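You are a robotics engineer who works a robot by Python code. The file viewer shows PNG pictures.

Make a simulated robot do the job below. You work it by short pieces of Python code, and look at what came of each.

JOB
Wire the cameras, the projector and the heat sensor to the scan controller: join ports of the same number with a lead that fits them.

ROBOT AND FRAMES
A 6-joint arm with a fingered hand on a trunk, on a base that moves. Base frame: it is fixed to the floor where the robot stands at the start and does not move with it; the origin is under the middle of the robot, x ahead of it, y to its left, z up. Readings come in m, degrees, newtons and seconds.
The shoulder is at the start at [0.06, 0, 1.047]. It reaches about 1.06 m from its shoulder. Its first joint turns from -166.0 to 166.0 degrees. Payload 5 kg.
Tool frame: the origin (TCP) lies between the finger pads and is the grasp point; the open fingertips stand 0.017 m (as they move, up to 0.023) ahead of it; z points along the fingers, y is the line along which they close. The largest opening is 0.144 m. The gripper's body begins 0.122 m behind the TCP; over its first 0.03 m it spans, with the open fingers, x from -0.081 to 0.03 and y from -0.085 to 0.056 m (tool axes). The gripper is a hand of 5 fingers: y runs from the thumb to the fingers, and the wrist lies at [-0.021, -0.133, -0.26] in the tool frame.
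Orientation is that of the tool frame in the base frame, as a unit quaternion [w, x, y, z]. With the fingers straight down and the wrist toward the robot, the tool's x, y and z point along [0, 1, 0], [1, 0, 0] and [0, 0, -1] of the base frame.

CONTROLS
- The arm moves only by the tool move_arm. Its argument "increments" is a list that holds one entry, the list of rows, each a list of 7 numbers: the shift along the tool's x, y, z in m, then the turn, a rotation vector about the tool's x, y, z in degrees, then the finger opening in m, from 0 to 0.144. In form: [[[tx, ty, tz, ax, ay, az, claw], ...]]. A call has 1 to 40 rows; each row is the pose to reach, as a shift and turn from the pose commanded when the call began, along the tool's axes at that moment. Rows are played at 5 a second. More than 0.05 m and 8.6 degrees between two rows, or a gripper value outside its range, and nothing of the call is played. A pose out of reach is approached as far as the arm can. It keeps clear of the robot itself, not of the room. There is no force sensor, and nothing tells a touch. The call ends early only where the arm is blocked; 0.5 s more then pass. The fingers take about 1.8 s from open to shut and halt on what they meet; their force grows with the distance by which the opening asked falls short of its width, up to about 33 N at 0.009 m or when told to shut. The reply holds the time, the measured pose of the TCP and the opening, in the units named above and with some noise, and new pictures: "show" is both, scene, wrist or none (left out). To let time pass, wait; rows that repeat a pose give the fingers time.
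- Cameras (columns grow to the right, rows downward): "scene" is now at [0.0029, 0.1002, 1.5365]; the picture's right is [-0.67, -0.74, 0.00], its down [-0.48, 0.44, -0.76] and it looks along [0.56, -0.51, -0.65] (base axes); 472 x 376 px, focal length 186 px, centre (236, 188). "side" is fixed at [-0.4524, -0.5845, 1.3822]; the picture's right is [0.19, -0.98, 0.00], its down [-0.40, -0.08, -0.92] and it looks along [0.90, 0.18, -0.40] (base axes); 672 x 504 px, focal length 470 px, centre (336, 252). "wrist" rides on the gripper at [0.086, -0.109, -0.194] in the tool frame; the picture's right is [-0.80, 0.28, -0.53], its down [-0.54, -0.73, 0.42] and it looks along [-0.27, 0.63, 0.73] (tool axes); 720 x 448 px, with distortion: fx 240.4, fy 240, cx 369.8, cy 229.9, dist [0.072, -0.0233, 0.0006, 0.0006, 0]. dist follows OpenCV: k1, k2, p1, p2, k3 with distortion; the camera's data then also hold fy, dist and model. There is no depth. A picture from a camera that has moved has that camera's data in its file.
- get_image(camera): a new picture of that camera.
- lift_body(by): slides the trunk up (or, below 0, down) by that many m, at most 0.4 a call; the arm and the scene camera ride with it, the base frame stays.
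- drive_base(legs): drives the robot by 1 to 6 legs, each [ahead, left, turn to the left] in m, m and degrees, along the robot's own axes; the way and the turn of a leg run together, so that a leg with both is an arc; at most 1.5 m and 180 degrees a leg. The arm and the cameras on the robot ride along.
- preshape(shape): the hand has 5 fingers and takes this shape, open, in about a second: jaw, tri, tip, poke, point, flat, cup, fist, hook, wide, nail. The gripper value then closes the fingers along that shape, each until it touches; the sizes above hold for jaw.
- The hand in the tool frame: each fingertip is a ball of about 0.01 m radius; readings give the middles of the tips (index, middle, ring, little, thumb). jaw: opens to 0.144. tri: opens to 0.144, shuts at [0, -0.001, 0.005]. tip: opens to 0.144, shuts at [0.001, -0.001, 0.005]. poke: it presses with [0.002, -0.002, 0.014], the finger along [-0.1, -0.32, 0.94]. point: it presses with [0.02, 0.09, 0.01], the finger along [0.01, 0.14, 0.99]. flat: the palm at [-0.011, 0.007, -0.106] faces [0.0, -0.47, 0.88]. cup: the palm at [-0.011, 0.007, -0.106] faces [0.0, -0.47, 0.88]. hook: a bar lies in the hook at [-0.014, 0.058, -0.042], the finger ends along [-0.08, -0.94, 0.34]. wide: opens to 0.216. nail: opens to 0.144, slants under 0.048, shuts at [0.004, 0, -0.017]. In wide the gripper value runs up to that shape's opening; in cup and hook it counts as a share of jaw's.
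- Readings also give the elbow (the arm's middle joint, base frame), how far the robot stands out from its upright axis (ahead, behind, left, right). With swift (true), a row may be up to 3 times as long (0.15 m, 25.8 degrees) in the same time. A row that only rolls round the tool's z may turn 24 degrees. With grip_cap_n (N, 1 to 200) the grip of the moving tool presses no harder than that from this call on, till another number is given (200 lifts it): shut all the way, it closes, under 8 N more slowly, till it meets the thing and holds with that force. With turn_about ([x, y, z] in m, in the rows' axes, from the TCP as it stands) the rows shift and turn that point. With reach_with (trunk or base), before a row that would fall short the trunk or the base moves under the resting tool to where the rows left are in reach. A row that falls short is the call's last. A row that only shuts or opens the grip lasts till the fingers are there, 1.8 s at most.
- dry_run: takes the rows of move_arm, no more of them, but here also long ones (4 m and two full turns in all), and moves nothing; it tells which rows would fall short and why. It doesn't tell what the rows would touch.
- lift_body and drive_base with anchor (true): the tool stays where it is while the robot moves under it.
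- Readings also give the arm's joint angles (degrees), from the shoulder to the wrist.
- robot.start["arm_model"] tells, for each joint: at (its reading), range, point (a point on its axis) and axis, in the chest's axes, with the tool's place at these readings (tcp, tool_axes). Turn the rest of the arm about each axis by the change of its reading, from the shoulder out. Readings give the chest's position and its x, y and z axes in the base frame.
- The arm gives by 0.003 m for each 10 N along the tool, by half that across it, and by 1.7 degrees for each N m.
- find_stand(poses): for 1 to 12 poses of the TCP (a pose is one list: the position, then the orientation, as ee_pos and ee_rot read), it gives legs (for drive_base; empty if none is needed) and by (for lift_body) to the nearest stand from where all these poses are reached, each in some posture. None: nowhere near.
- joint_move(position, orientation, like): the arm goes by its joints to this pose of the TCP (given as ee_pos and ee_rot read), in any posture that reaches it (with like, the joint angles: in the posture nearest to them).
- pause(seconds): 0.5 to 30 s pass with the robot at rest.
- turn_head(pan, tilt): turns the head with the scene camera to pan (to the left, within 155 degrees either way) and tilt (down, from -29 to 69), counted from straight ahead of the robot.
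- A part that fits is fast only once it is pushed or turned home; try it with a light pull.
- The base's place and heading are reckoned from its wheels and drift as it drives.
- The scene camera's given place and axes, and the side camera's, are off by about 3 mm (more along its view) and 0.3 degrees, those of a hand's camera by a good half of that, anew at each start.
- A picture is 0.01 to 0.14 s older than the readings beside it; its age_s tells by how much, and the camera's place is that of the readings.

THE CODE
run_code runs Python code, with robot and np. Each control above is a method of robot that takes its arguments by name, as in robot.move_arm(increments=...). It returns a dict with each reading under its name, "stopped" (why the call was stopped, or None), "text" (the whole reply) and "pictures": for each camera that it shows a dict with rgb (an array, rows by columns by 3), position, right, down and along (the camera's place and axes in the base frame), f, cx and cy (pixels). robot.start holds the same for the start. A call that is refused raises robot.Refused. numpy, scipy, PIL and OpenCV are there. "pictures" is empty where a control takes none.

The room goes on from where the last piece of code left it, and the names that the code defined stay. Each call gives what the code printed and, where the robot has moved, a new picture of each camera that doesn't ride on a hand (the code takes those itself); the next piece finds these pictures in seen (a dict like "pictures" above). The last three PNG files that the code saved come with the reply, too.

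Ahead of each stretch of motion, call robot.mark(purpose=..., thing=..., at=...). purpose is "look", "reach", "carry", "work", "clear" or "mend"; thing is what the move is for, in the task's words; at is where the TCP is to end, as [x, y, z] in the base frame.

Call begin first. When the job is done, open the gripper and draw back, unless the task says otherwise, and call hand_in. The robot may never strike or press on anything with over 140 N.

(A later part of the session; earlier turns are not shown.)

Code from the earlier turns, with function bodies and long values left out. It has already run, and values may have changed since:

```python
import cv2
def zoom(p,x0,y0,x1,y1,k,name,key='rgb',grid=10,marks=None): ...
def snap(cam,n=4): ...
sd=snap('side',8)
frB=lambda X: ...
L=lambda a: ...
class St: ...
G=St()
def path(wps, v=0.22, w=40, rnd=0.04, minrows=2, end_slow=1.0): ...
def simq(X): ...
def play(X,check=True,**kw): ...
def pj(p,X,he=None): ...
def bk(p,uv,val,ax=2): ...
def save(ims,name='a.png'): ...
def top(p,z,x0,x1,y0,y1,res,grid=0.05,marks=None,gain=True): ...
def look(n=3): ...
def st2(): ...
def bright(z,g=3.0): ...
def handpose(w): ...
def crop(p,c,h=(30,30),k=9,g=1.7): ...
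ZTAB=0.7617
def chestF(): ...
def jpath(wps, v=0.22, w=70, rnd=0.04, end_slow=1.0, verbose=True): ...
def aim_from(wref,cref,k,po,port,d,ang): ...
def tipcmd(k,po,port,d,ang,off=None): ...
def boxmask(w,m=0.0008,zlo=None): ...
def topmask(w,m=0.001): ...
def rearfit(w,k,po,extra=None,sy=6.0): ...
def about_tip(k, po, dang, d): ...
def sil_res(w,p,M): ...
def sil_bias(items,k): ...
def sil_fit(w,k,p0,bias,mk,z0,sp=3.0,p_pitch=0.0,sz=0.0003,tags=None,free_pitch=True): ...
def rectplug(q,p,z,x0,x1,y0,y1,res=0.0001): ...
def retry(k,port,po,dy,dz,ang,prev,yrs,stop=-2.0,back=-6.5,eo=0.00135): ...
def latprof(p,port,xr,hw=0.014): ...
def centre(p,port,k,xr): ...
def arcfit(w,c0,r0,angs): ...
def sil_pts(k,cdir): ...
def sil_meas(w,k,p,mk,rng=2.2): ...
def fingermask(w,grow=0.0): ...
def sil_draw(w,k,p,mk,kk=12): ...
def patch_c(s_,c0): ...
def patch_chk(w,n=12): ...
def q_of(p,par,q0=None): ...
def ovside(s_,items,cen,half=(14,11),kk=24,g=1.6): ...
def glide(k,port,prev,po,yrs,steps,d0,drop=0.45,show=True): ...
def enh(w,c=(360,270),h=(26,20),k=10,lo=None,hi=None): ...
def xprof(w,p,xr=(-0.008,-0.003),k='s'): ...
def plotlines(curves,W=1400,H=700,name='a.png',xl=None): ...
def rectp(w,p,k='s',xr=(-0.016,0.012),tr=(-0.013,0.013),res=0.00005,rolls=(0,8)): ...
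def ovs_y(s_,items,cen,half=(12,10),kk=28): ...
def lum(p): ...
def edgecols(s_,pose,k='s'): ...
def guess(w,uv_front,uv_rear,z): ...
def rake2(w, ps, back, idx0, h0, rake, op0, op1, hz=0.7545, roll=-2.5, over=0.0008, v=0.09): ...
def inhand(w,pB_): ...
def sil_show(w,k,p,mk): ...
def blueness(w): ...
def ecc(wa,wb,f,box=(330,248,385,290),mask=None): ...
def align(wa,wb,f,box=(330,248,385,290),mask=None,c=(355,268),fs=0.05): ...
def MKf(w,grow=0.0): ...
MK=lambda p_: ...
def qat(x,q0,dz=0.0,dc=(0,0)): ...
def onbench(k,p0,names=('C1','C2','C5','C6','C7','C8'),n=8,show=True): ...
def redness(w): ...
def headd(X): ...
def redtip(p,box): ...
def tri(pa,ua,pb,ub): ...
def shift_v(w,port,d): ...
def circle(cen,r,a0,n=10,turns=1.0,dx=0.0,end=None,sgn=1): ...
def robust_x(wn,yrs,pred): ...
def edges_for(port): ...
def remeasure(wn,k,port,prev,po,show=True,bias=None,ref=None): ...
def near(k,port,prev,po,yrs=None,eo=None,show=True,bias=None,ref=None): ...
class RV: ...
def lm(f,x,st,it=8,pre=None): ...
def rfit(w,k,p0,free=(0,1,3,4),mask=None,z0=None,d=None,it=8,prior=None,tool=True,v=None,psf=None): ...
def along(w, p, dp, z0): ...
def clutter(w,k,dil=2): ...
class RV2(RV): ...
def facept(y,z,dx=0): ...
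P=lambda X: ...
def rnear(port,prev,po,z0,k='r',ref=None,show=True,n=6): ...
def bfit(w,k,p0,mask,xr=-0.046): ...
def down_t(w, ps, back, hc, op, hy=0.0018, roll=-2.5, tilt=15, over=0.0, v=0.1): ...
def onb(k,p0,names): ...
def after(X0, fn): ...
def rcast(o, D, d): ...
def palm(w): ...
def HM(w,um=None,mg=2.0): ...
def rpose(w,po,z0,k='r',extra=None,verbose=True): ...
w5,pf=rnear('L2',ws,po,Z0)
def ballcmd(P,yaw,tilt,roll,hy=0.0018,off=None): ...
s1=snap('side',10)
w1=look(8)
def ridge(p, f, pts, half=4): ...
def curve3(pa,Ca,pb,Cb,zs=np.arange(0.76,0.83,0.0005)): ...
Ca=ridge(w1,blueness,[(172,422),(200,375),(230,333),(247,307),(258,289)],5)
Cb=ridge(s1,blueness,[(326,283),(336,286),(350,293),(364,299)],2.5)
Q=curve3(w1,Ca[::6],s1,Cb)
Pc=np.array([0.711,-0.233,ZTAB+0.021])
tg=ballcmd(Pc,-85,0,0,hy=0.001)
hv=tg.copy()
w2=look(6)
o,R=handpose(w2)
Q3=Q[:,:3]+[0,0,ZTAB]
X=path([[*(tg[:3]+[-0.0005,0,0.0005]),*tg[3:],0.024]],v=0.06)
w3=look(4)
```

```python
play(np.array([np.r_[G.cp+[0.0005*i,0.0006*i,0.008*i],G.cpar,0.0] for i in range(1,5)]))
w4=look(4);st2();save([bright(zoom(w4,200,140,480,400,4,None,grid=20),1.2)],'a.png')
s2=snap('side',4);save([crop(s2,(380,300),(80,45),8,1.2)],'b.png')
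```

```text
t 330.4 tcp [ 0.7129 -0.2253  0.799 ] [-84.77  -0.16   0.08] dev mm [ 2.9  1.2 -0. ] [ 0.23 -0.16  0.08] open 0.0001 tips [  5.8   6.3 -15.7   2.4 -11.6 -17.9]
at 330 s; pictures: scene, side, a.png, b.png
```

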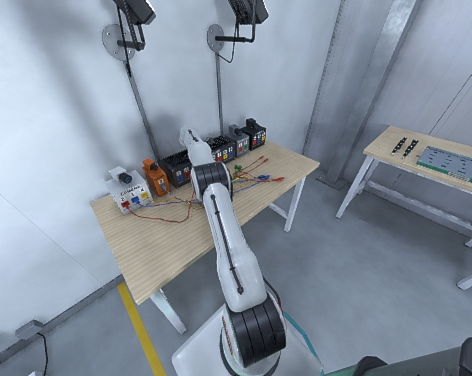

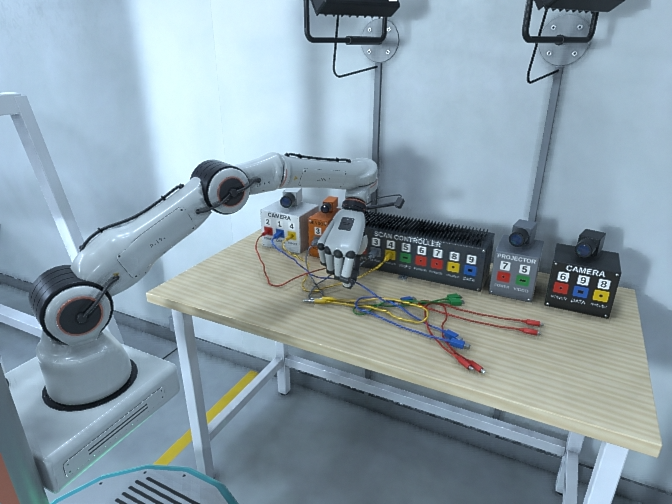

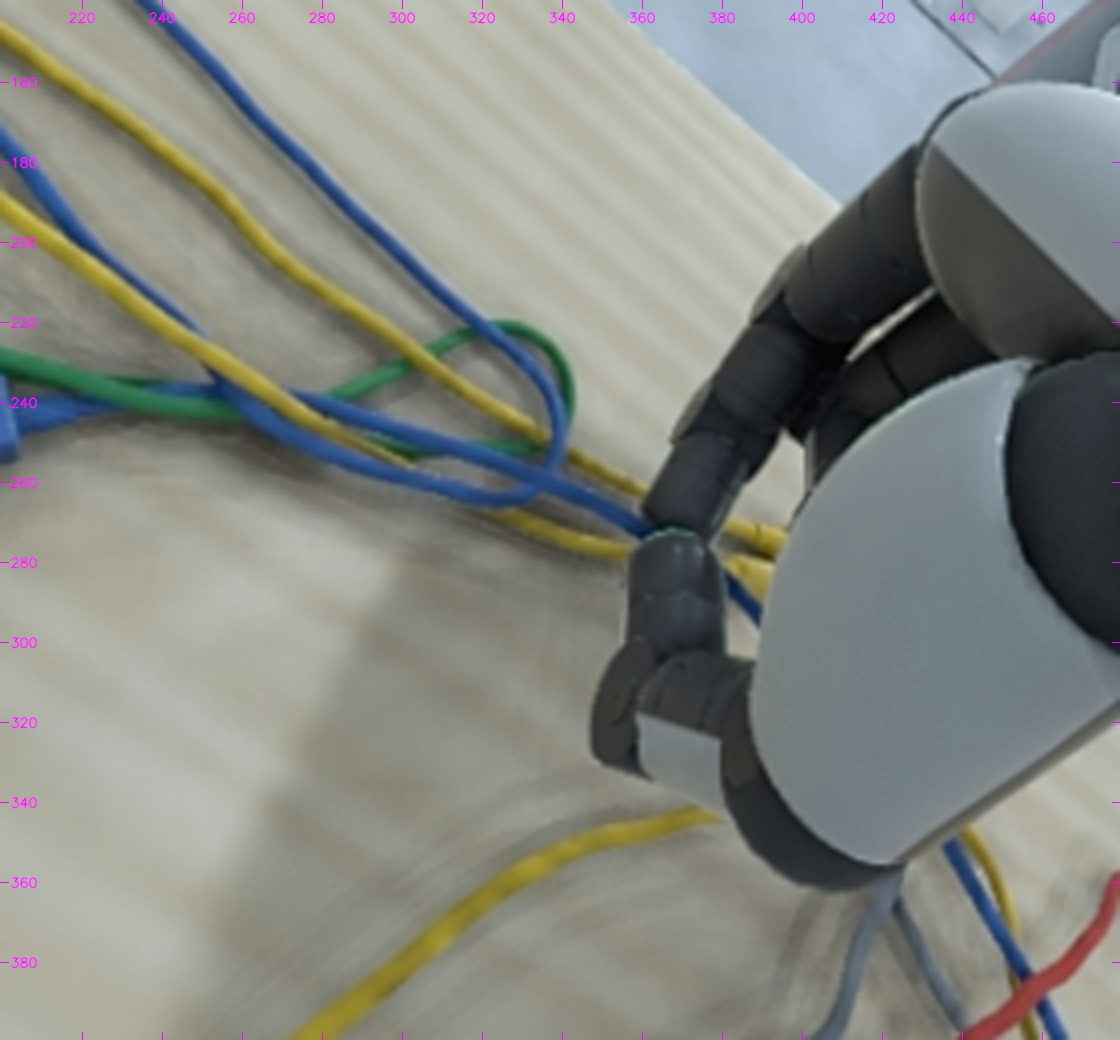

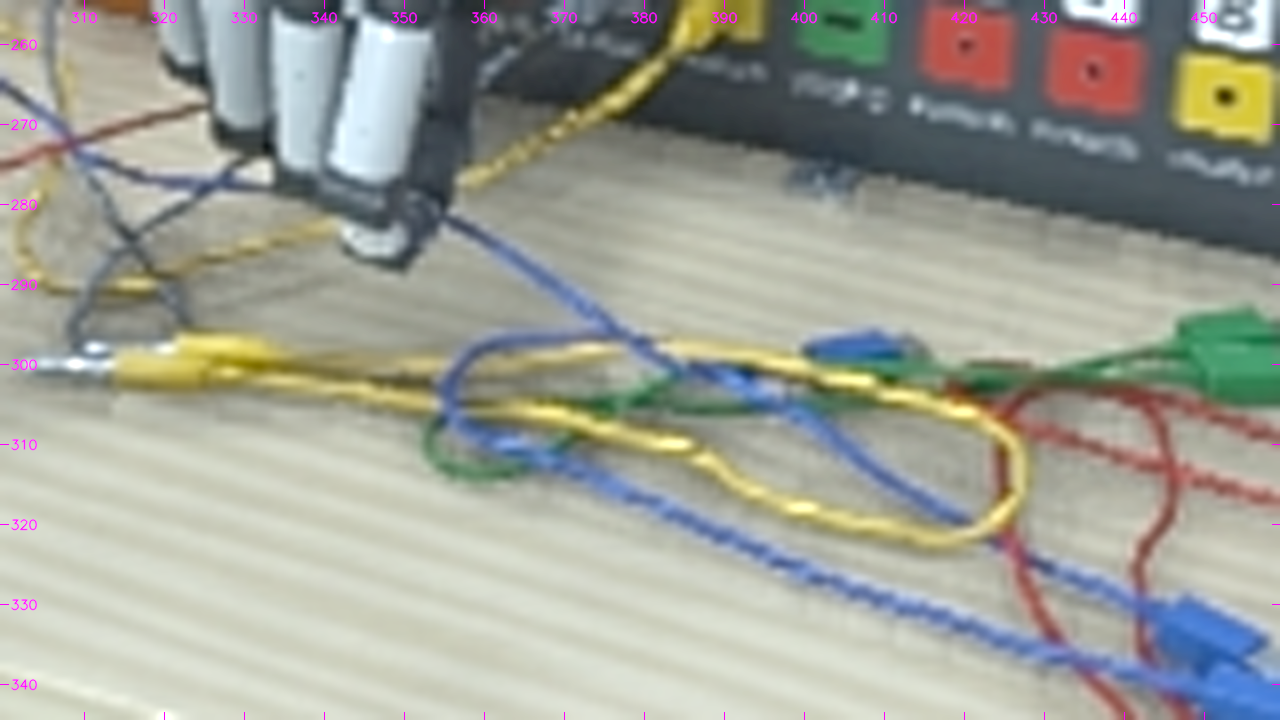

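```python
pr=G.cpar.copy();X=path([[0.718,-0.218,0.87,*pr,0],[0.727,-0.195,0.945,*pr,0]],v=0.09,rnd=0.03);print(simq(X))
robot.mark(purpose='mend',thing='blue lead, to draw it out of the tangle',at=L(frB(X[-1,:3])))
play(X);w5=look(4);st2();save([bright(zoom(w5,120,100,480,400,3,None,grid=20),1.2)],'a.png')
s2=snap('side',4);save([crop(s2,(390,290),(100,80),7,1.2)],'b.png')
```

```text
{'err': np.float64(0.9702), 'smin': np.float64(0.016), 'dq': array([ 14.,  40.,   0.,  36.,  70.,  15., 234.]), 'q': array([  -9.,  118.,    0.,    2., -126.,  116., -172.]), 'lo': array([  -9.,   56.,    0.,    2., -163.,  115., -172.]), 'hi': array([ 23., 118.,   0.,  46., -74., 164.,  95.])}
Traceback (most recent call last):
  File "code322", line 3, in <module>
    play(X);w5=look(4);st2();save([bright(zoom(w5,120,100,480,400,3,None,grid=20),1.2)],'a.png')
    ~~~~^^^
  File "code15", line 53, in play
    if sq['err']>0.002: raise Exception('unreachable %s'%sq)
                        ^^^^^^^^^^^^^^^^^^^^^^^^^^^^^^^^^^^^
Exception: unreachable {'err': np.float64(0.9702), 'smin': np.float64(0.016), 'dq': array([ 14.,  40.,   0.,  36.,  70.,  15., 234.]), 'q': array([  -9.,  118.,    0.,    2., -126.,  116., -172.]), 'lo': array([  -9.,   56.,    0.,    2., -163.,  115., -172.]), 'hi': array([ 23., 118.,   0.,  46., -74., 164.,  95.])}
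at 330 s; pictures: none, as the robot has not moved
```

```python
for yw,tl,rl in ((-65,0,0),(-55,0,0),(-55,10,0),(-70,0,-15),(-60,5,-10)):
    X=path([[0.718,-0.218,0.87,(-85+yw)/2,tl/2,rl/2,0],[0.727,-0.195,0.945,yw,tl,rl,0],[0.735,-0.18,0.99,yw,tl,rl,0]],v=0.09,rnd=0.03);s_=simq(X);print(yw,tl,rl,s_['err'],s_['smin'],s_['q'],s_['hi'])
```

```text
-65 0 0 0.9196 0.017 [  -4.  118.    0.    2. -105.  103. -172.] [ 22. 118.   0.  47. -73. 164.  95.]
-55 0 0 0.0001 0.018 [  14.   45.    0.   40. -105.  164.   47.] [ 22.  57.   0.  50. -73. 164.  95.]
-55 10 0 0.0001 0.039 [ 12.  35.   0.  56. -85. 136.  80.] [ 22.  57.   0.  62. -73. 144.  95.]
-70 0 -15 0.9164 0.018 [ -10.  118.    0.    2. -135.  133. -172.] [ 23. 118.   0.  46. -74. 164.  94.]
-60 5 -10 0.787 0.019 [  -3.  118.    0.    2. -153.  135. -172.] [ 22. 118.   0.  47. -74. 164.  95.]
at 330 s; pictures: none, as the robot has not moved
```

```python
X=path([[0.718,-0.218,0.87,-70,6,0,0],[0.727,-0.195,0.945,-55,11,0,0]],v=0.09,rnd=0.03);print(simq(X))
play(X);w5=look(4);st2();save([bright(zoom(w5,120,100,480,400,3,None,grid=20),1.2)],'a.png')
s2=snap('side',4);save([crop(s2,(390,290),(100,80),7,1.2)],'b.png')
```

```text
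{'err': np.float64(0.0001), 'smin': np.float64(0.039), 'dq': array([1., 3., 0., 2., 1., 2., 1.]), 'q': array([ 13.,  34.,   0.,  65., -77., 124.,  92.]), 'lo': array([ 13.,  34.,   0.,  45., -77., 124.,  92.]), 'hi': array([ 22.,  57.,   0.,  65., -73., 144.,  96.])}
t 333.2 tcp [ 0.7288 -0.1965  0.9439] [-55.18  10.7    0.07] dev mm [ 1.8 -1.5 -1.1] [-0.18 -0.3   0.07] open 0.0001 tips [  5.8   6.3 -15.7   2.4 -11.6 -17.9]
at 334 s; pictures: scene, side, a.png, b.png
```

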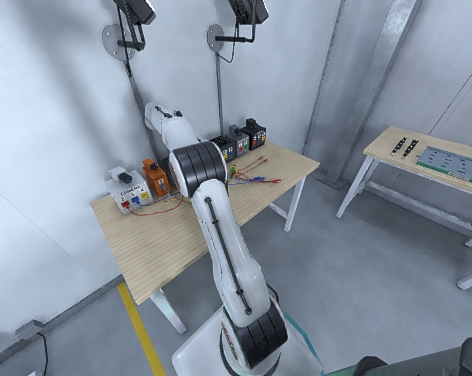

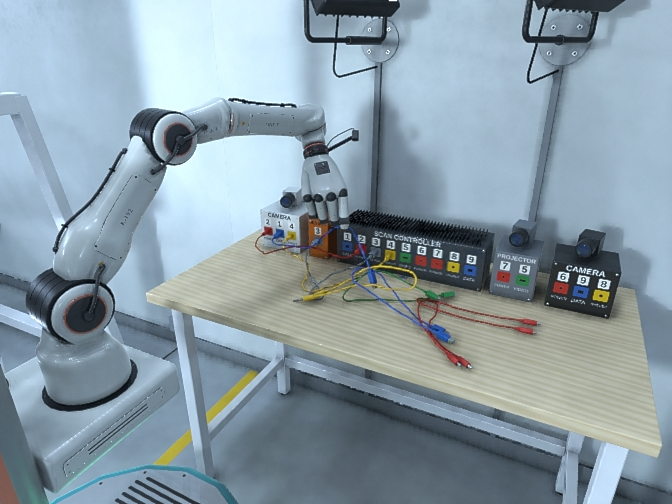

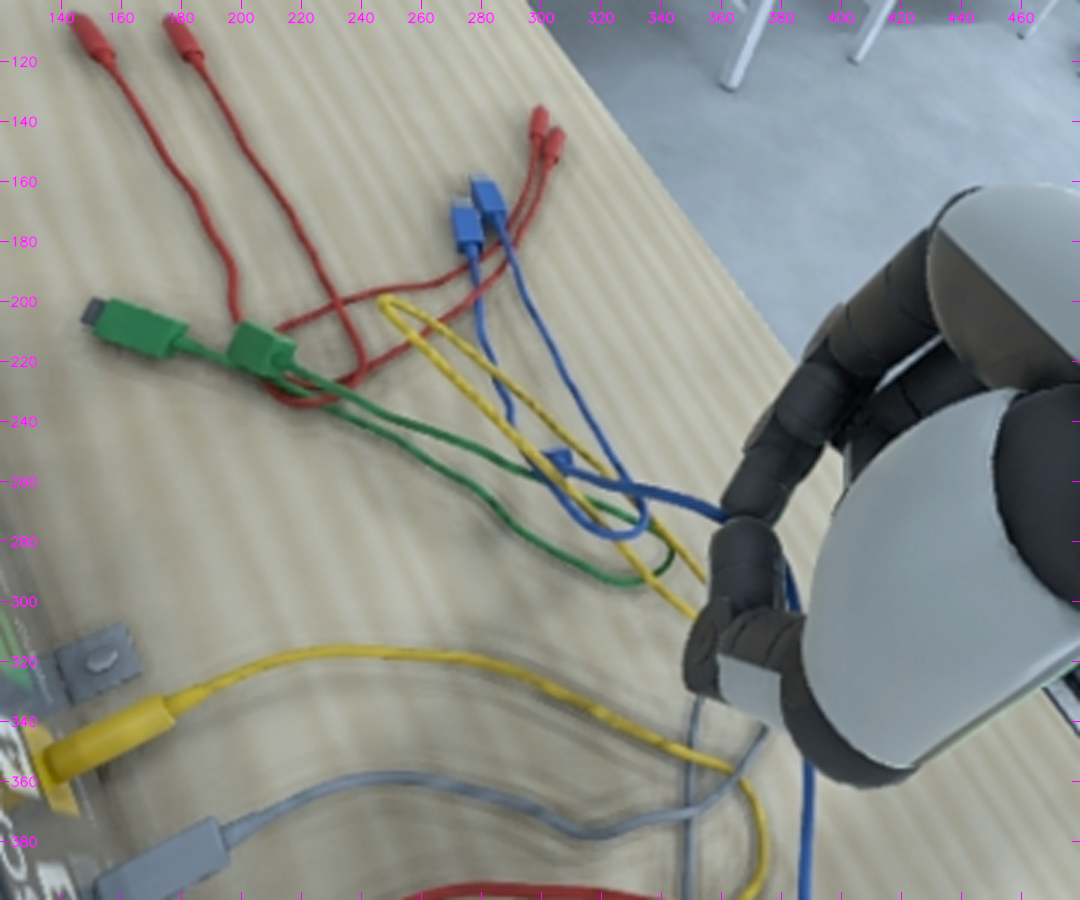

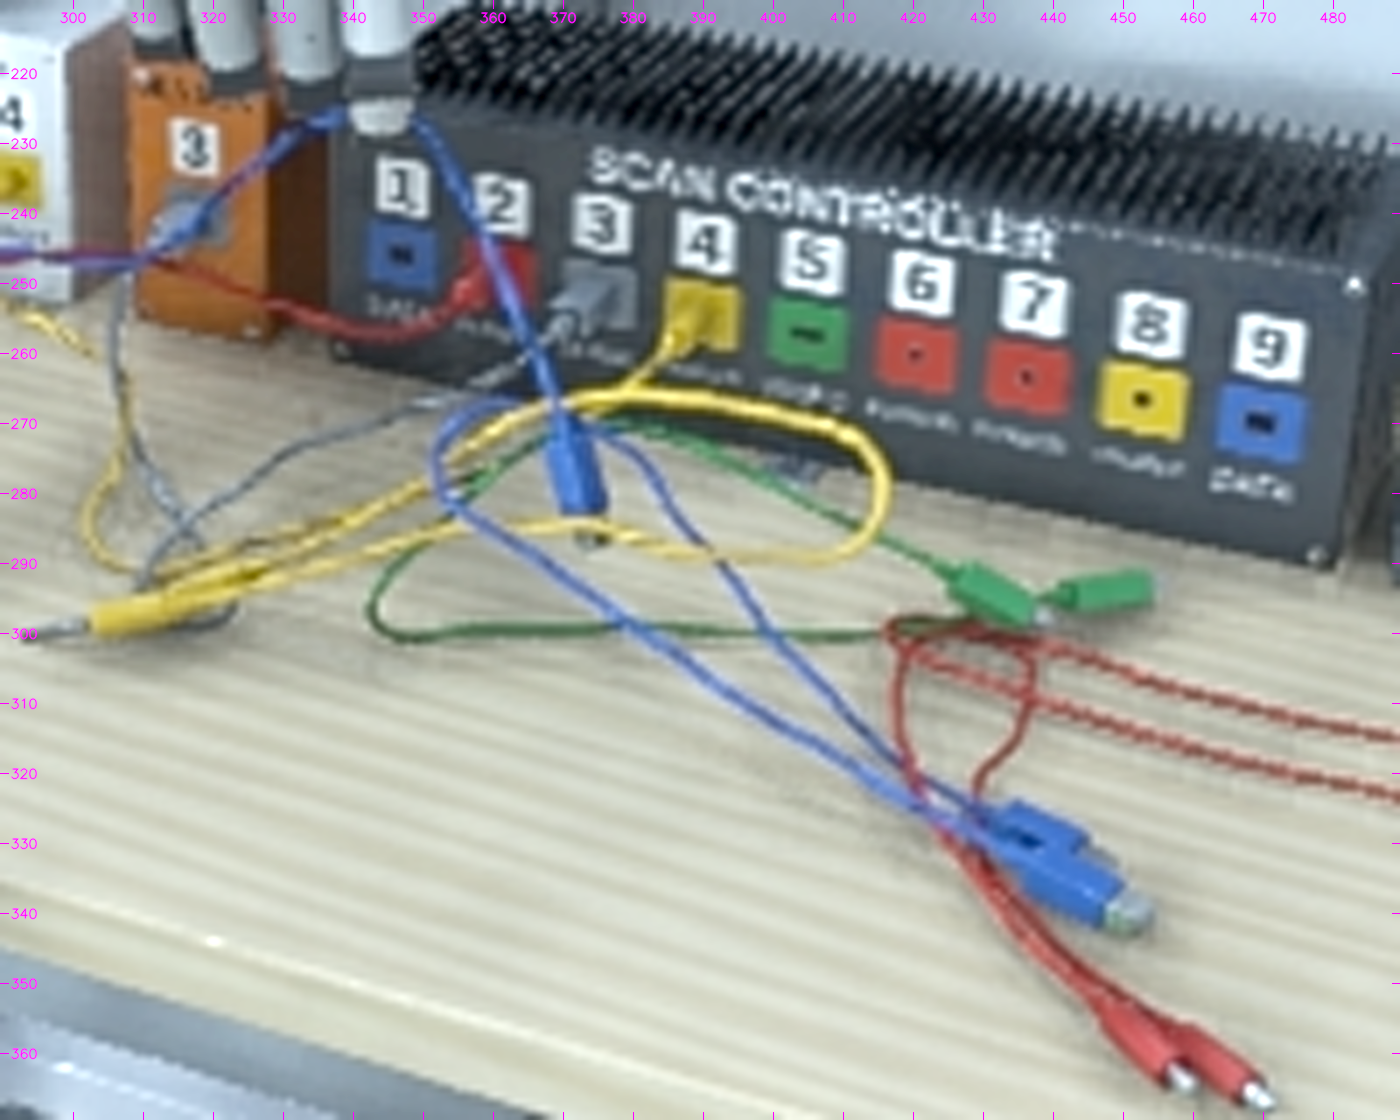

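```python
X=path([[0.69,-0.175,0.962,-55,11,0,0],[0.64,-0.14,0.97,-55,11,0,0]],v=0.11,rnd=0.03);print(simq(X),headd(X))
play(X);w5=look(4);st2();save([bright(zoom(w5,120,100,480,400,3,None,grid=20),1.2)],'a.png')
s2=snap('side',4);save([crop(s2,(380,290),(100,80),7,1.2)],'b.png')
```

```text
{'err': np.float64(0.0), 'smin': np.float64(0.069), 'dq': array([1., 4., 0., 4., 1., 1., 1.]), 'q': array([  9.,  16.,   0.,  87., -74., 121.,  99.]), 'lo': array([  9.,  16.,   0.,  64., -77., 121.,  92.]), 'hi': array([ 13.,  34.,   0.,  87., -74., 124.,  99.])} (np.float64(0.279), array([  9.,  16.,   0.,  87., -74., 121.,  99.]), array([0.31, 0.06, 1.28]))
t 335.6 tcp [ 0.6439 -0.1393  0.9687] [-54.97  10.9    0.14] dev mm [ 3.9  0.7 -1.3] [ 0.03 -0.1   0.14] open 0.0001 tips [  5.8   6.3 -15.7   2.4 -11.6 -17.9]
at 336 s; pictures: scene, side, a.png, b.png
```

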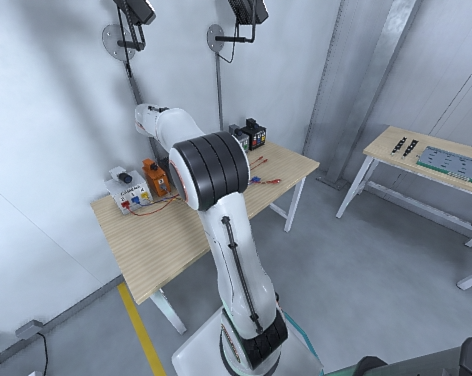

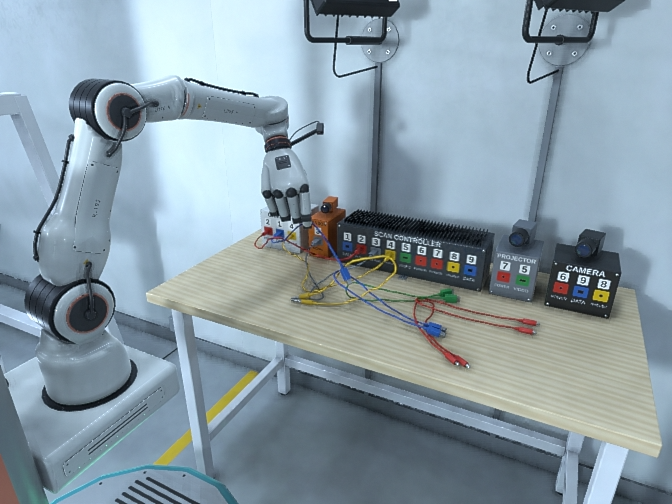

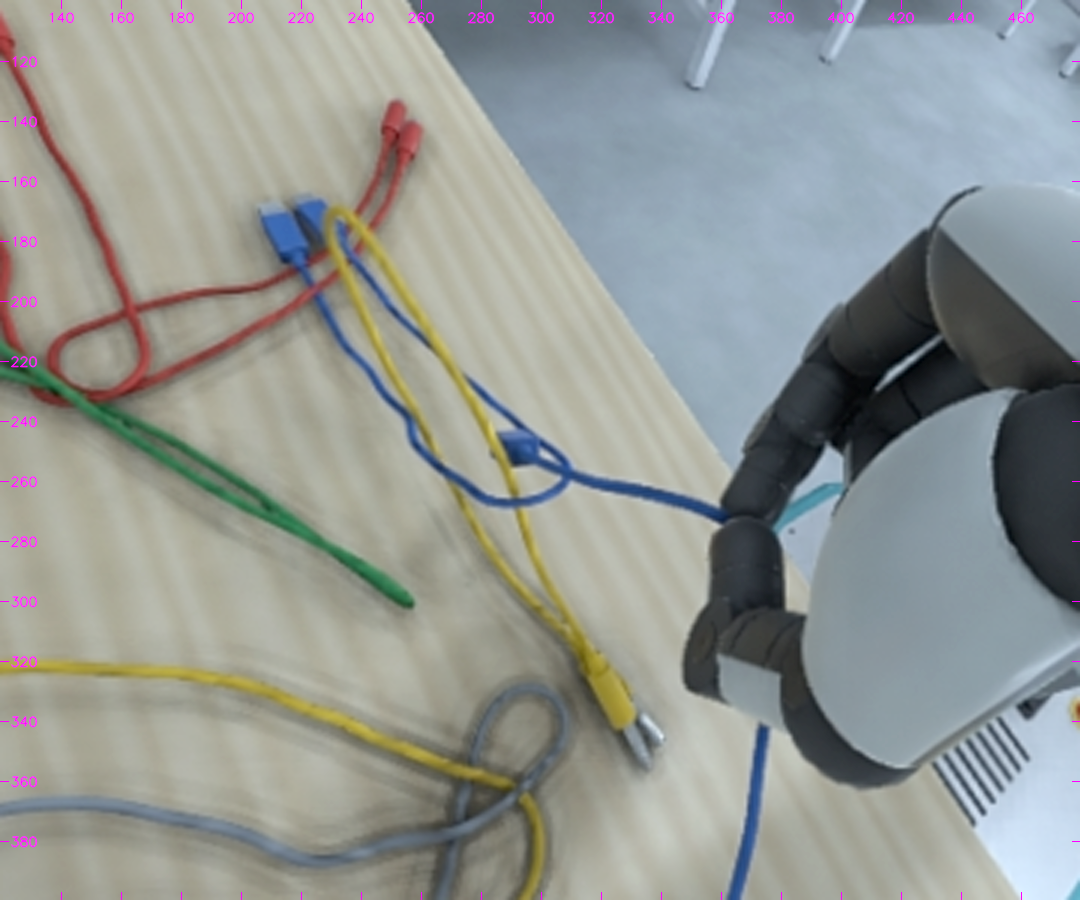

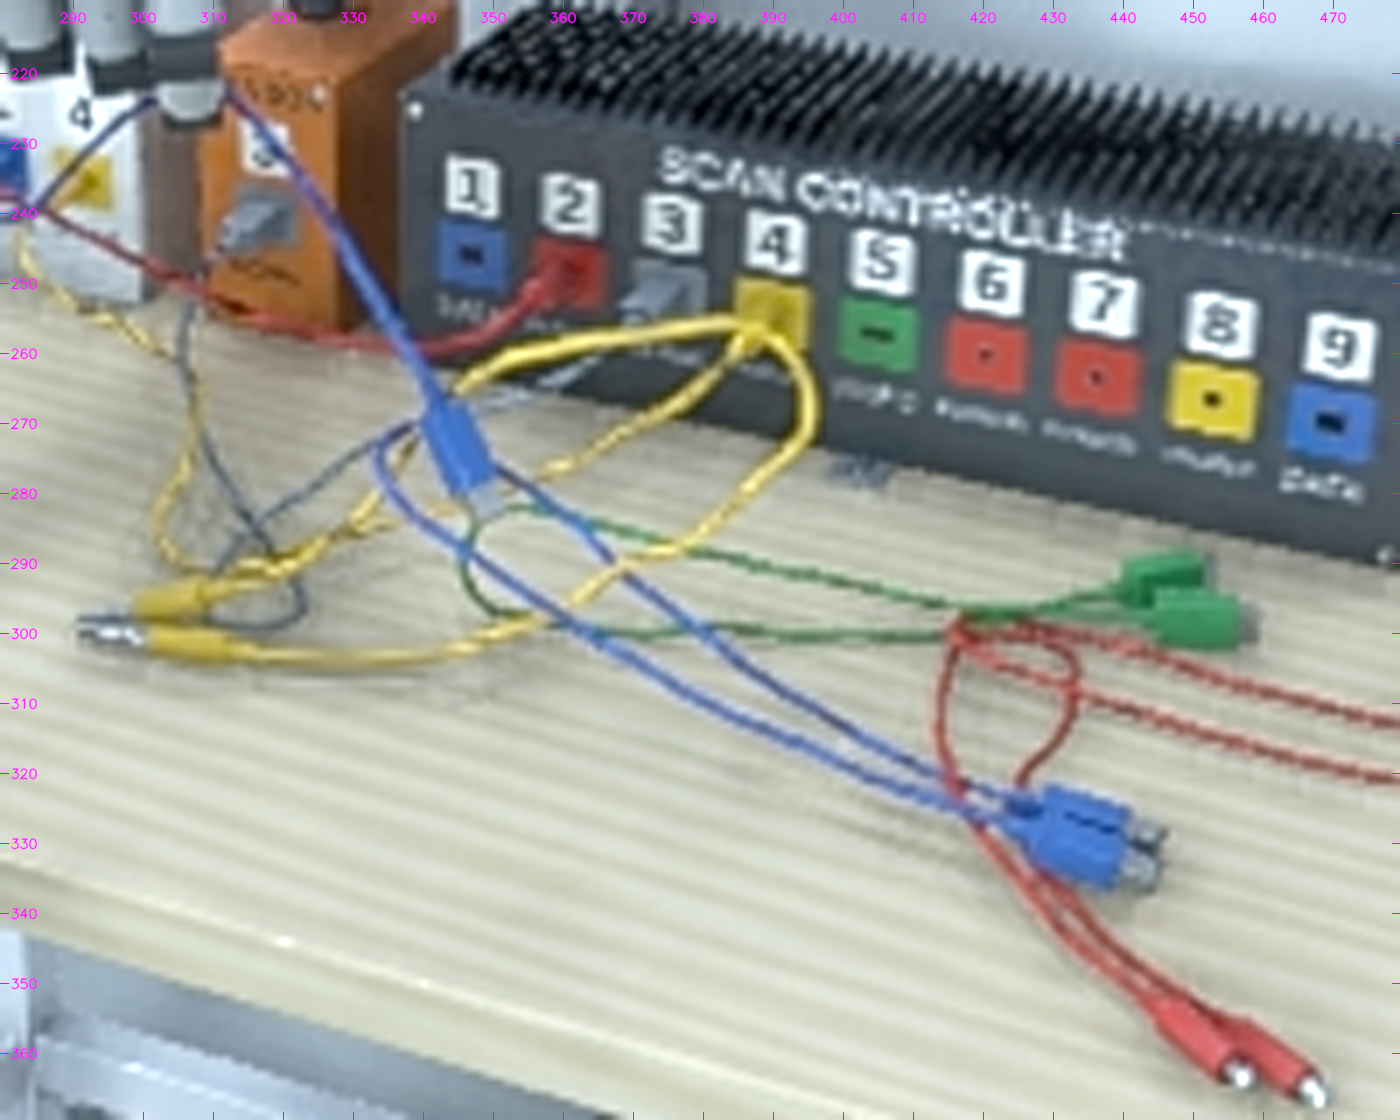

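```python
s2['corr']=sd['corr'].copy()
print('plug',tri(w5,(292,248.5),s2,(345,273)),'rear',tri(w5,(297,251),s2,(342.5,267)))
print('b2 apex',tri(w5,(308,262),s2,(333.5,274)))
def epi(pa,u,pb,zs=np.arange(0.765,0.90,0.01)): return pj(pb,np.array([bk(pa,np.array(u,float),z) for z in zs]))
save([crop(w5,(295,250),(40,40),11,1.3),crop(s2,(350,272),(30,30),15,1.2)[:880]],'a.png')
for u in [(286,245),(290,265),(275,262),(300,246),(285,267)]: print(u,epi(w5,u,s2).round().astype(int).tolist())
```

```text
plug [ 0.6542 -0.2403  0.8673] rear [ 0.6556 -0.2307  0.8806]
b2 apex [ 0.6435 -0.2142  0.8635]
(286, 245) [[358, 320], [357, 315], [356, 310], [355, 306], [354, 301], [353, 297], [352, 292], [351, 288], [350, 283], [349, 279], [348, 274], [347, 269], [346, 265], [346, 260]]
(290, 265) [[346, 314], [345, 309], [345, 305], [344, 301], [343, 296], [343, 292], [342, 288], [341, 283], [341, 279], [340, 275], [339, 270], [339, 266], [338, 262], [338, 257]]
(275, 262) [[355, 312], [354, 307], [353, 303], [352, 299], [352, 295], [351, 290], [350, 286], [349, 282], [348, 278], [347, 273], [346, 269], [346, 265], [345, 260], [344, 256]]
(300, 246) [[350, 322], [349, 318], [348, 313], [347, 308], [347, 304], [346, 299], [345, 294], [344, 290], [344, 285], [343, 281], [342, 276], [341, 271], [341, 267], [340, 262]]
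(285, 267) [[348, 312], [347, 308], [346, 303], [346, 299], [345, 295], [344, 291], [343, 286], [343, 282], [342, 278], [341, 274], [341, 269], [340, 265], [339, 261], [339, 256]]
at 336 s; pictures: a.png
```

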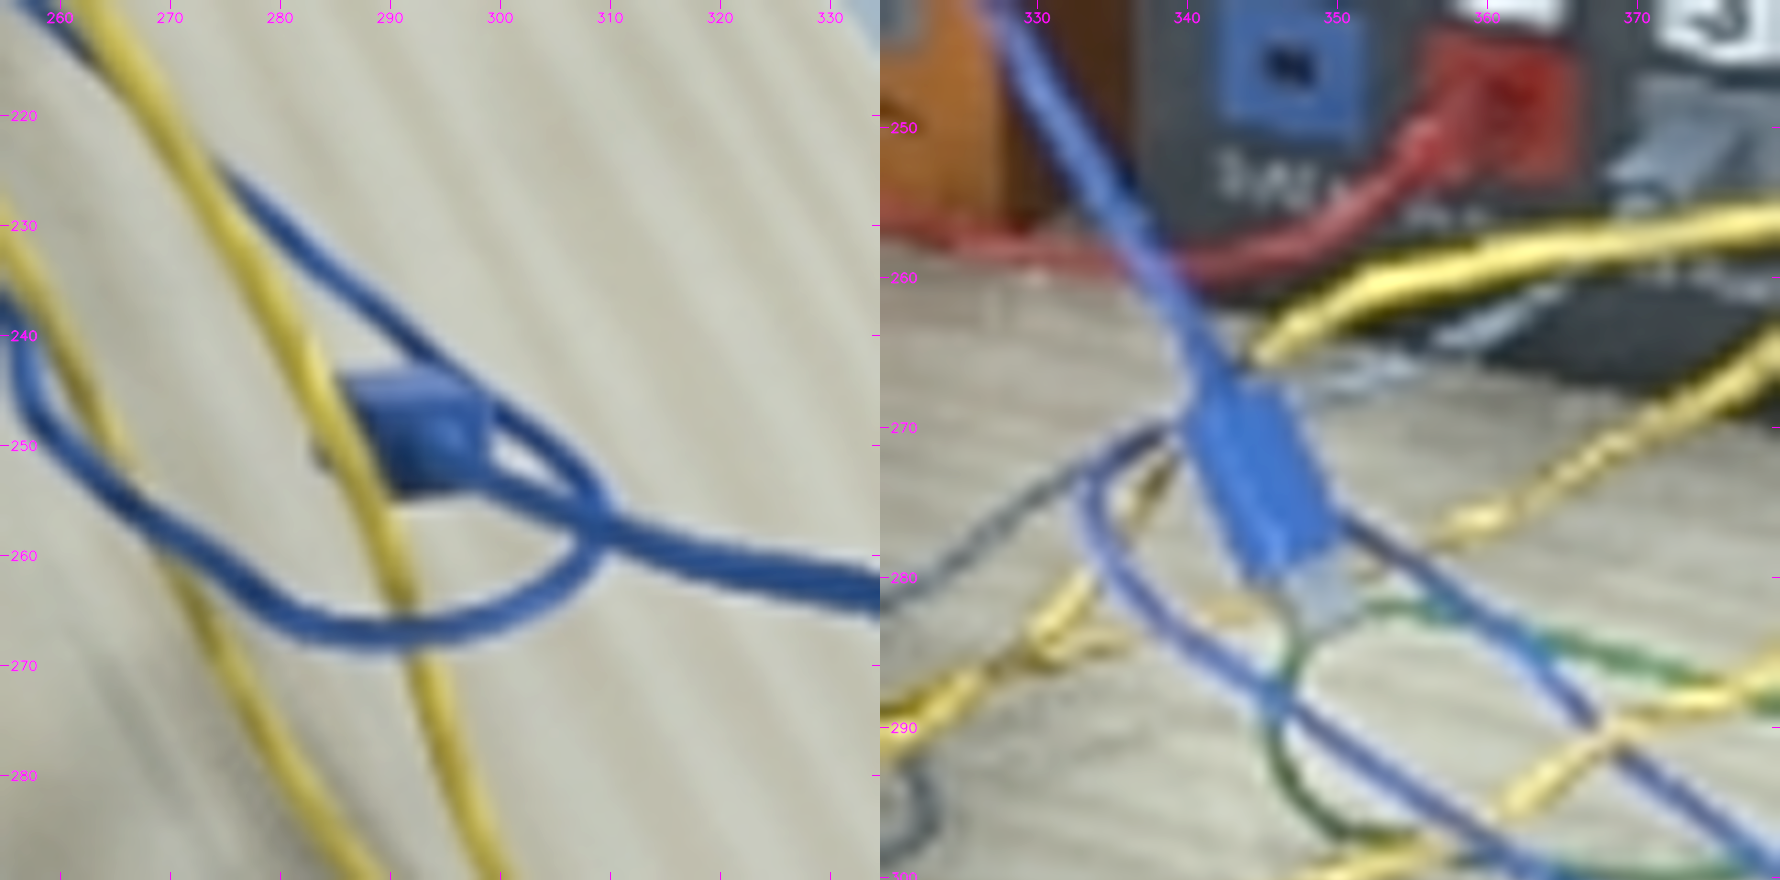

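```python
X=path([[0.668,-0.11,0.985,-68,11,0,0],[0.675,-0.05,0.99,-80,11,0,0]],v=0.13,rnd=0.03);print(simq(X),headd(X))
play(X);w5=look(4);st2();save([bright(zoom(w5,120,100,480,400,3,None,grid=20),1.2)],'a.png')
s2=snap('side',4);save([crop(s2,(360,280),(110,85),6,1.2)],'b.png')
```

```text
{'err': np.float64(0.9079), 'smin': np.float64(0.027), 'dq': array([  2.,  37.,   0.,  46.,  65.,  11., 216.]), 'q': array([   6.,   67.,    0.,   18., -164.,  164., -131.]), 'lo': array([   4.,   17.,    0.,   18., -164.,  121., -131.]), 'hi': array([  9.,  67.,   0.,  86., -74., 164.,  99.])} (np.float64(0.284), array([   3.,   31.,    0.,   62., -109.,  164.,   76.]), array([0.39, 0.07, 1.23]))
Traceback (most recent call last):
  File "code327", line 2, in <module>
    play(X);w5=look(4);st2();save([bright(zoom(w5,120,100,480,400,3,None,grid=20),1.2)],'a.png')
    ~~~~^^^
  File "code15", line 53, in play
    if sq['err']>0.002: raise Exception('unreachable %s'%sq)
                        ^^^^^^^^^^^^^^^^^^^^^^^^^^^^^^^^^^^^
Exception: unreachable {'err': np.float64(0.9079), 'smin': np.float64(0.027), 'dq': array([  2.,  37.,   0.,  46.,  65.,  11., 216.]), 'q': array([   6.,   67.,    0.,   18., -164.,  164., -131.]), 'lo': array([   4.,   17.,    0.,   18., -164.,  121., -131.]), 'hi': array([  9.,  67.,   0.,  86., -74., 164.,  99.])}
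at 336 s; pictures: none, as the robot has not moved
```

```python
c_,Rch_=chestF()
for x in ([0.675,-0.05,0.99,-55,11,0],[0.675,-0.05,0.99,-60,20,0],[0.675,-0.05,0.99,-65,25,0],[0.60,-0.05,0.76,-90,0,0],[0.60,-0.05,0.80,-90,13,0],[0.60,-0.05,0.76,-110,13,0],[0.63,0.09,0.80,-70,13,0],[0.63,0.09,0.80,-55,13,0]): print(x,qat(x,G.q))
```

```text
[0.675, -0.05, 0.99, -55, 11, 0] (array([ -0.,  21.,   0.,  78., -80., 136.,  96.]), np.float64(0.0), np.float64(0.072))
[0.675, -0.05, 0.99, -60, 20, 0] (array([ -3.,  20.,   0.,  81., -82., 133., 109.]), np.float64(0.0), np.float64(0.077))
[0.675, -0.05, 0.99, -65, 25, 0] (array([ -4.,  21.,   0.,  81., -84., 135., 115.]), np.float64(0.0), np.float64(0.075))
[0.6, -0.05, 0.76, -90, 0, 0] (array([ 11.,  31.,   0.,  94., -43., 111., 135.]), np.float64(0.0), np.float64(0.102))
[0.6, -0.05, 0.8, -90, 13, 0] (array([  5.,  28.,   0.,  95., -52., 115., 145.]), np.float64(0.0), np.float64(0.102))
[0.6, -0.05, 0.76, -110, 13, 0] (array([ 10.,  35.,   0.,  90., -42., 114., 158.]), np.float64(0.0001), np.float64(0.098))
[0.63, 0.09, 0.8, -70, 13, 0] (array([-13.,  29.,   0.,  94., -53., 115., 143.]), np.float64(0.0), np.float64(0.101))
[0.63, 0.09, 0.8, -55, 13, 0] (array([-16.,  25.,   0., 100., -56., 107., 138.]), np.float64(0.0), np.float64(0.108))
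at 336 s; pictures: none, as the robot has not moved
```

```python
X=path([[0.668,-0.11,0.985,-60,10,0,0],[0.675,-0.05,0.99,-60,9,0,0]],v=0.13,rnd=0.03);print(simq(X),headd(X))
play(X);w5=look(4);st2();save([bright(zoom(w5,120,100,480,400,3,None,grid=20),1.2)],'a.png')
s2=snap('side',4);save([crop(s2,(360,280),(110,85),6,1.2)],'b.png')
```

```text
{'err': np.float64(0.0), 'smin': np.float64(0.061), 'dq': array([2., 3., 0., 5., 3., 7., 2.]), 'q': array([  1.,  24.,   0.,  73., -83., 143.,  92.]), 'lo': array([  1.,  17.,   0.,  73., -83., 121.,  92.]), 'hi': array([  9.,  24.,   0.,  86., -74., 143.,  99.])} (np.float64(0.283), array([  1.,  24.,   0.,  73., -83., 143.,  92.]), array([0.35, 0.08, 1.25]))
t 338.2 tcp [ 0.676  -0.0503  0.9904] [-59.92   8.9   -0.11] dev mm [ 1.  -0.3  0.4] [ 0.08 -0.1  -0.11] open 0.0001 tips [  5.8   6.3 -15.7   2.4 -11.6 -17.9]
at 339 s; pictures: scene, side, a.png, b.png
```

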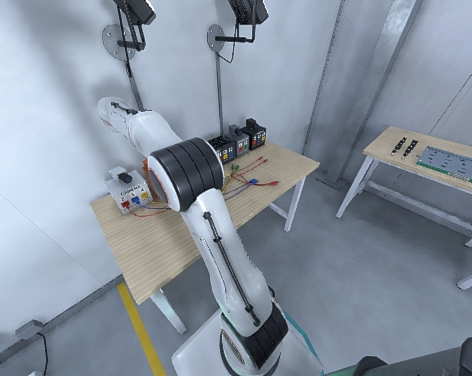

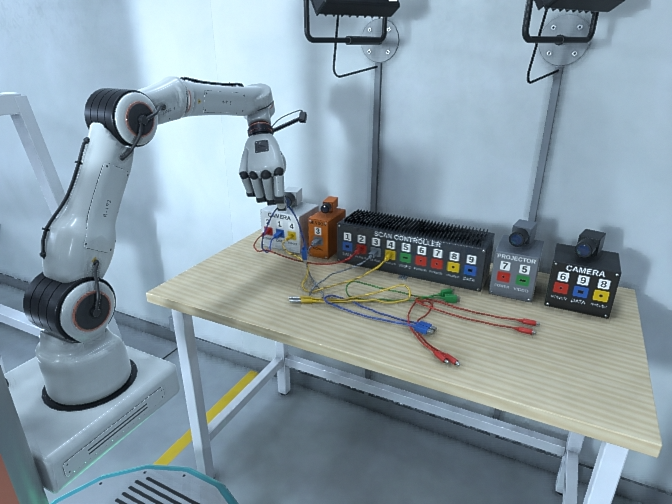

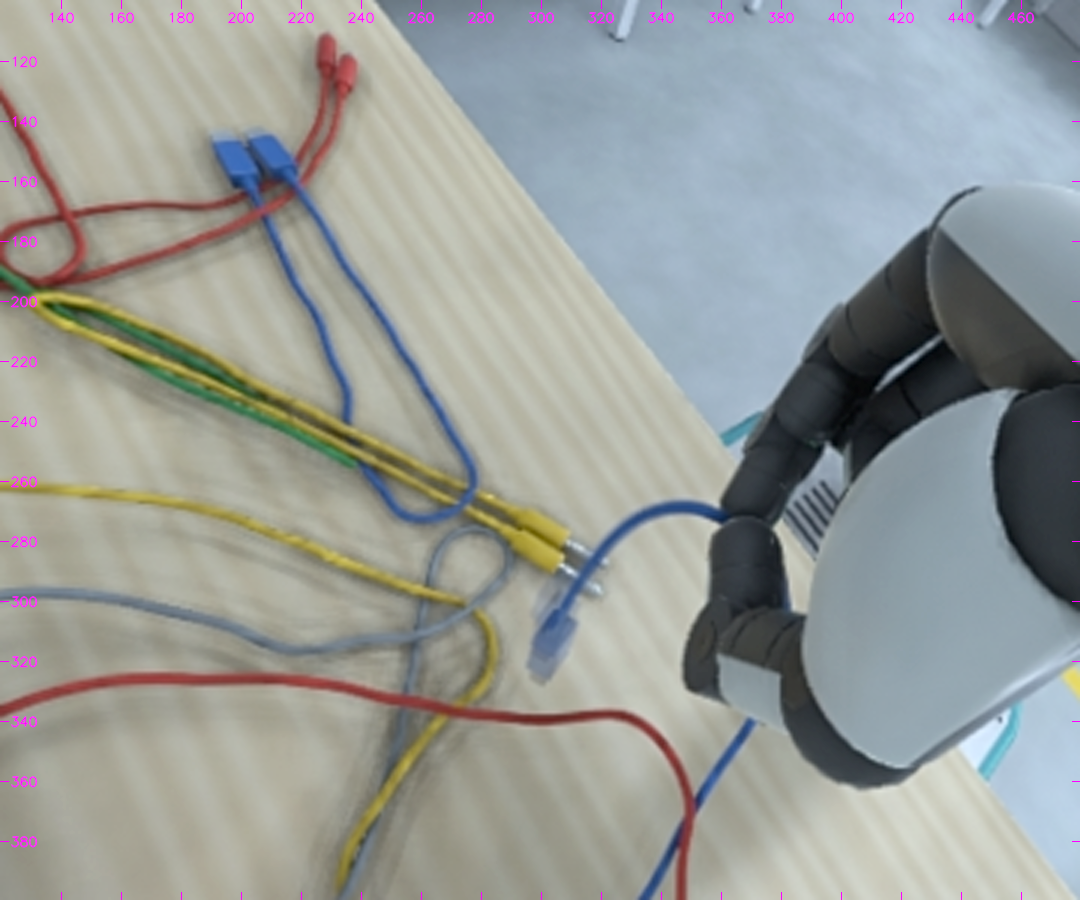

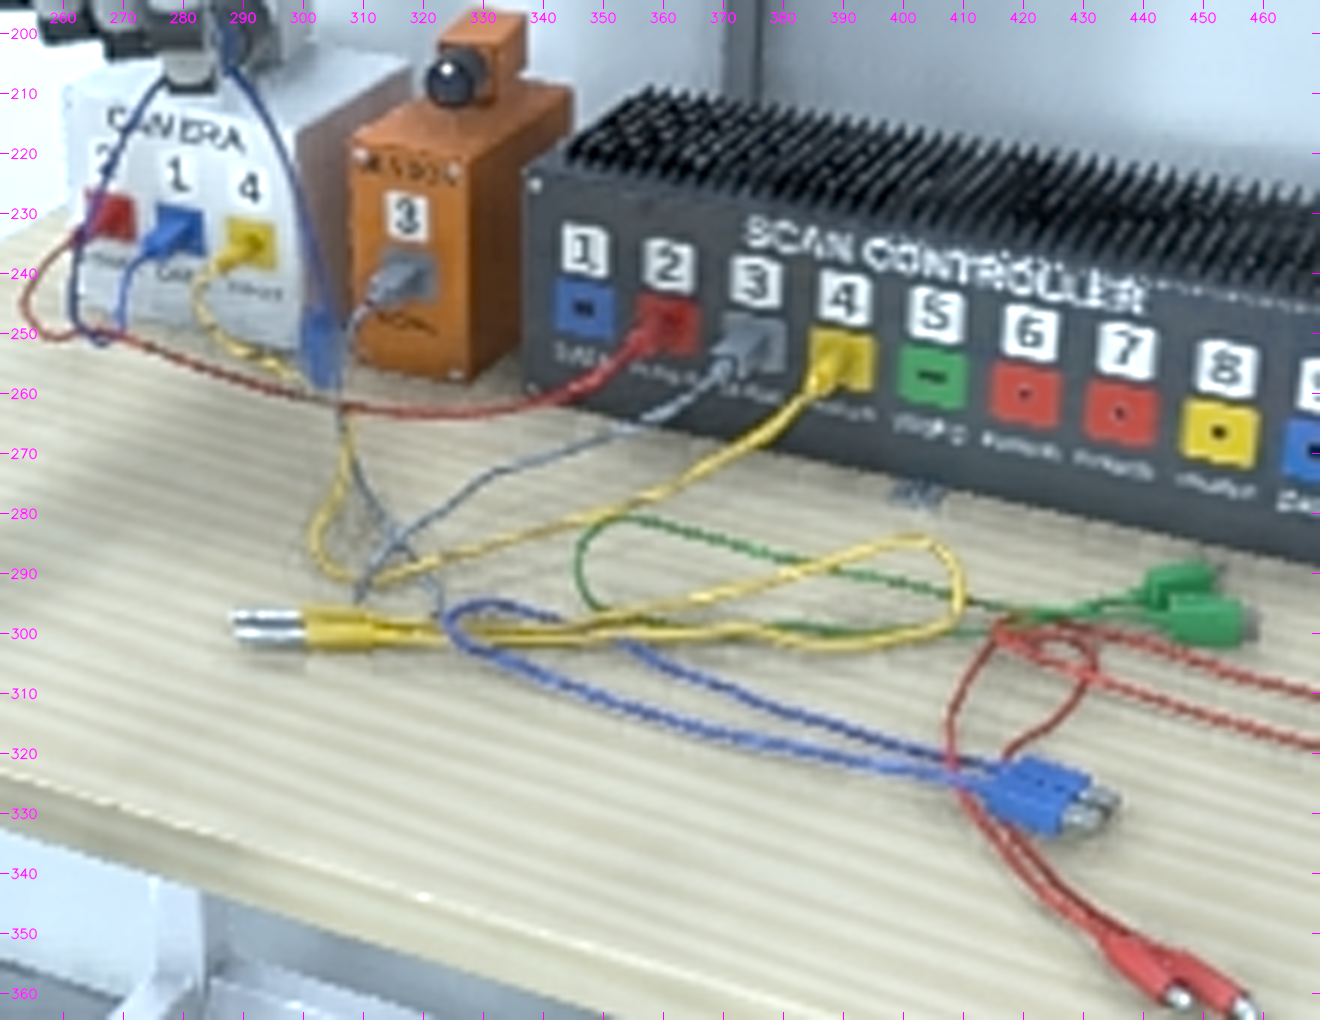

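```python
u=np.array([np.cos(np.radians(-70)),np.sin(np.radians(-70))]);N_=np.array([0.625,-0.03])
W_=[[*(N_-0.055*u),0.935,-66,5,0,0],[*(N_-0.075*u),0.885,-70,0,0,0],[*(N_-0.135*u),0.84,-70,0,0,0],[*(N_-0.18*u),0.785,-70,0,0,0]]
X=path(W_,v=0.11,rnd=0.03);print(len(X),simq(X),headd(X))
robot.mark(purpose='mend',thing='blue lead, laid down clear of the tangle',at=L(frB(X[-1,:3])))
play(X);w5=look(4);st2();save([bright(zoom(w5,60,60,480,400,3,None,grid=20),1.2)],'a.png')
s2=snap('side',4);s2['corr']=sd['corr'].copy();save([top(s2,ZTAB+0.005,0.48,0.90,-0.25,0.28,0.0005,grid=0.02)],'b.png')
```

```text
17 {'err': np.float64(0.0), 'smin': np.float64(0.061), 'dq': array([2., 1., 0., 3., 4., 3., 4.]), 'q': array([-14.,  23.,   0., 104., -40., 110., 139.]), 'lo': array([-14.,  17.,   0.,  73., -83., 110.,  92.]), 'hi': array([  1.,  24.,   0., 104., -40., 143., 139.])} (np.float64(0.274), array([-14.,  23.,   0., 104., -40., 110., 139.]), array([0.34, 0.12, 1.26]))
t 343.6 tcp [0.5653 0.1401 0.7858] [-69.95  -0.06   0.11] dev mm [1.8 1.  0.8] [ 0.05 -0.06  0.11] open 0.0001 tips [  5.8   6.3 -15.7   2.4 -11.6 -17.9]
at 344 s; pictures: scene, side, a.png, b.png
```

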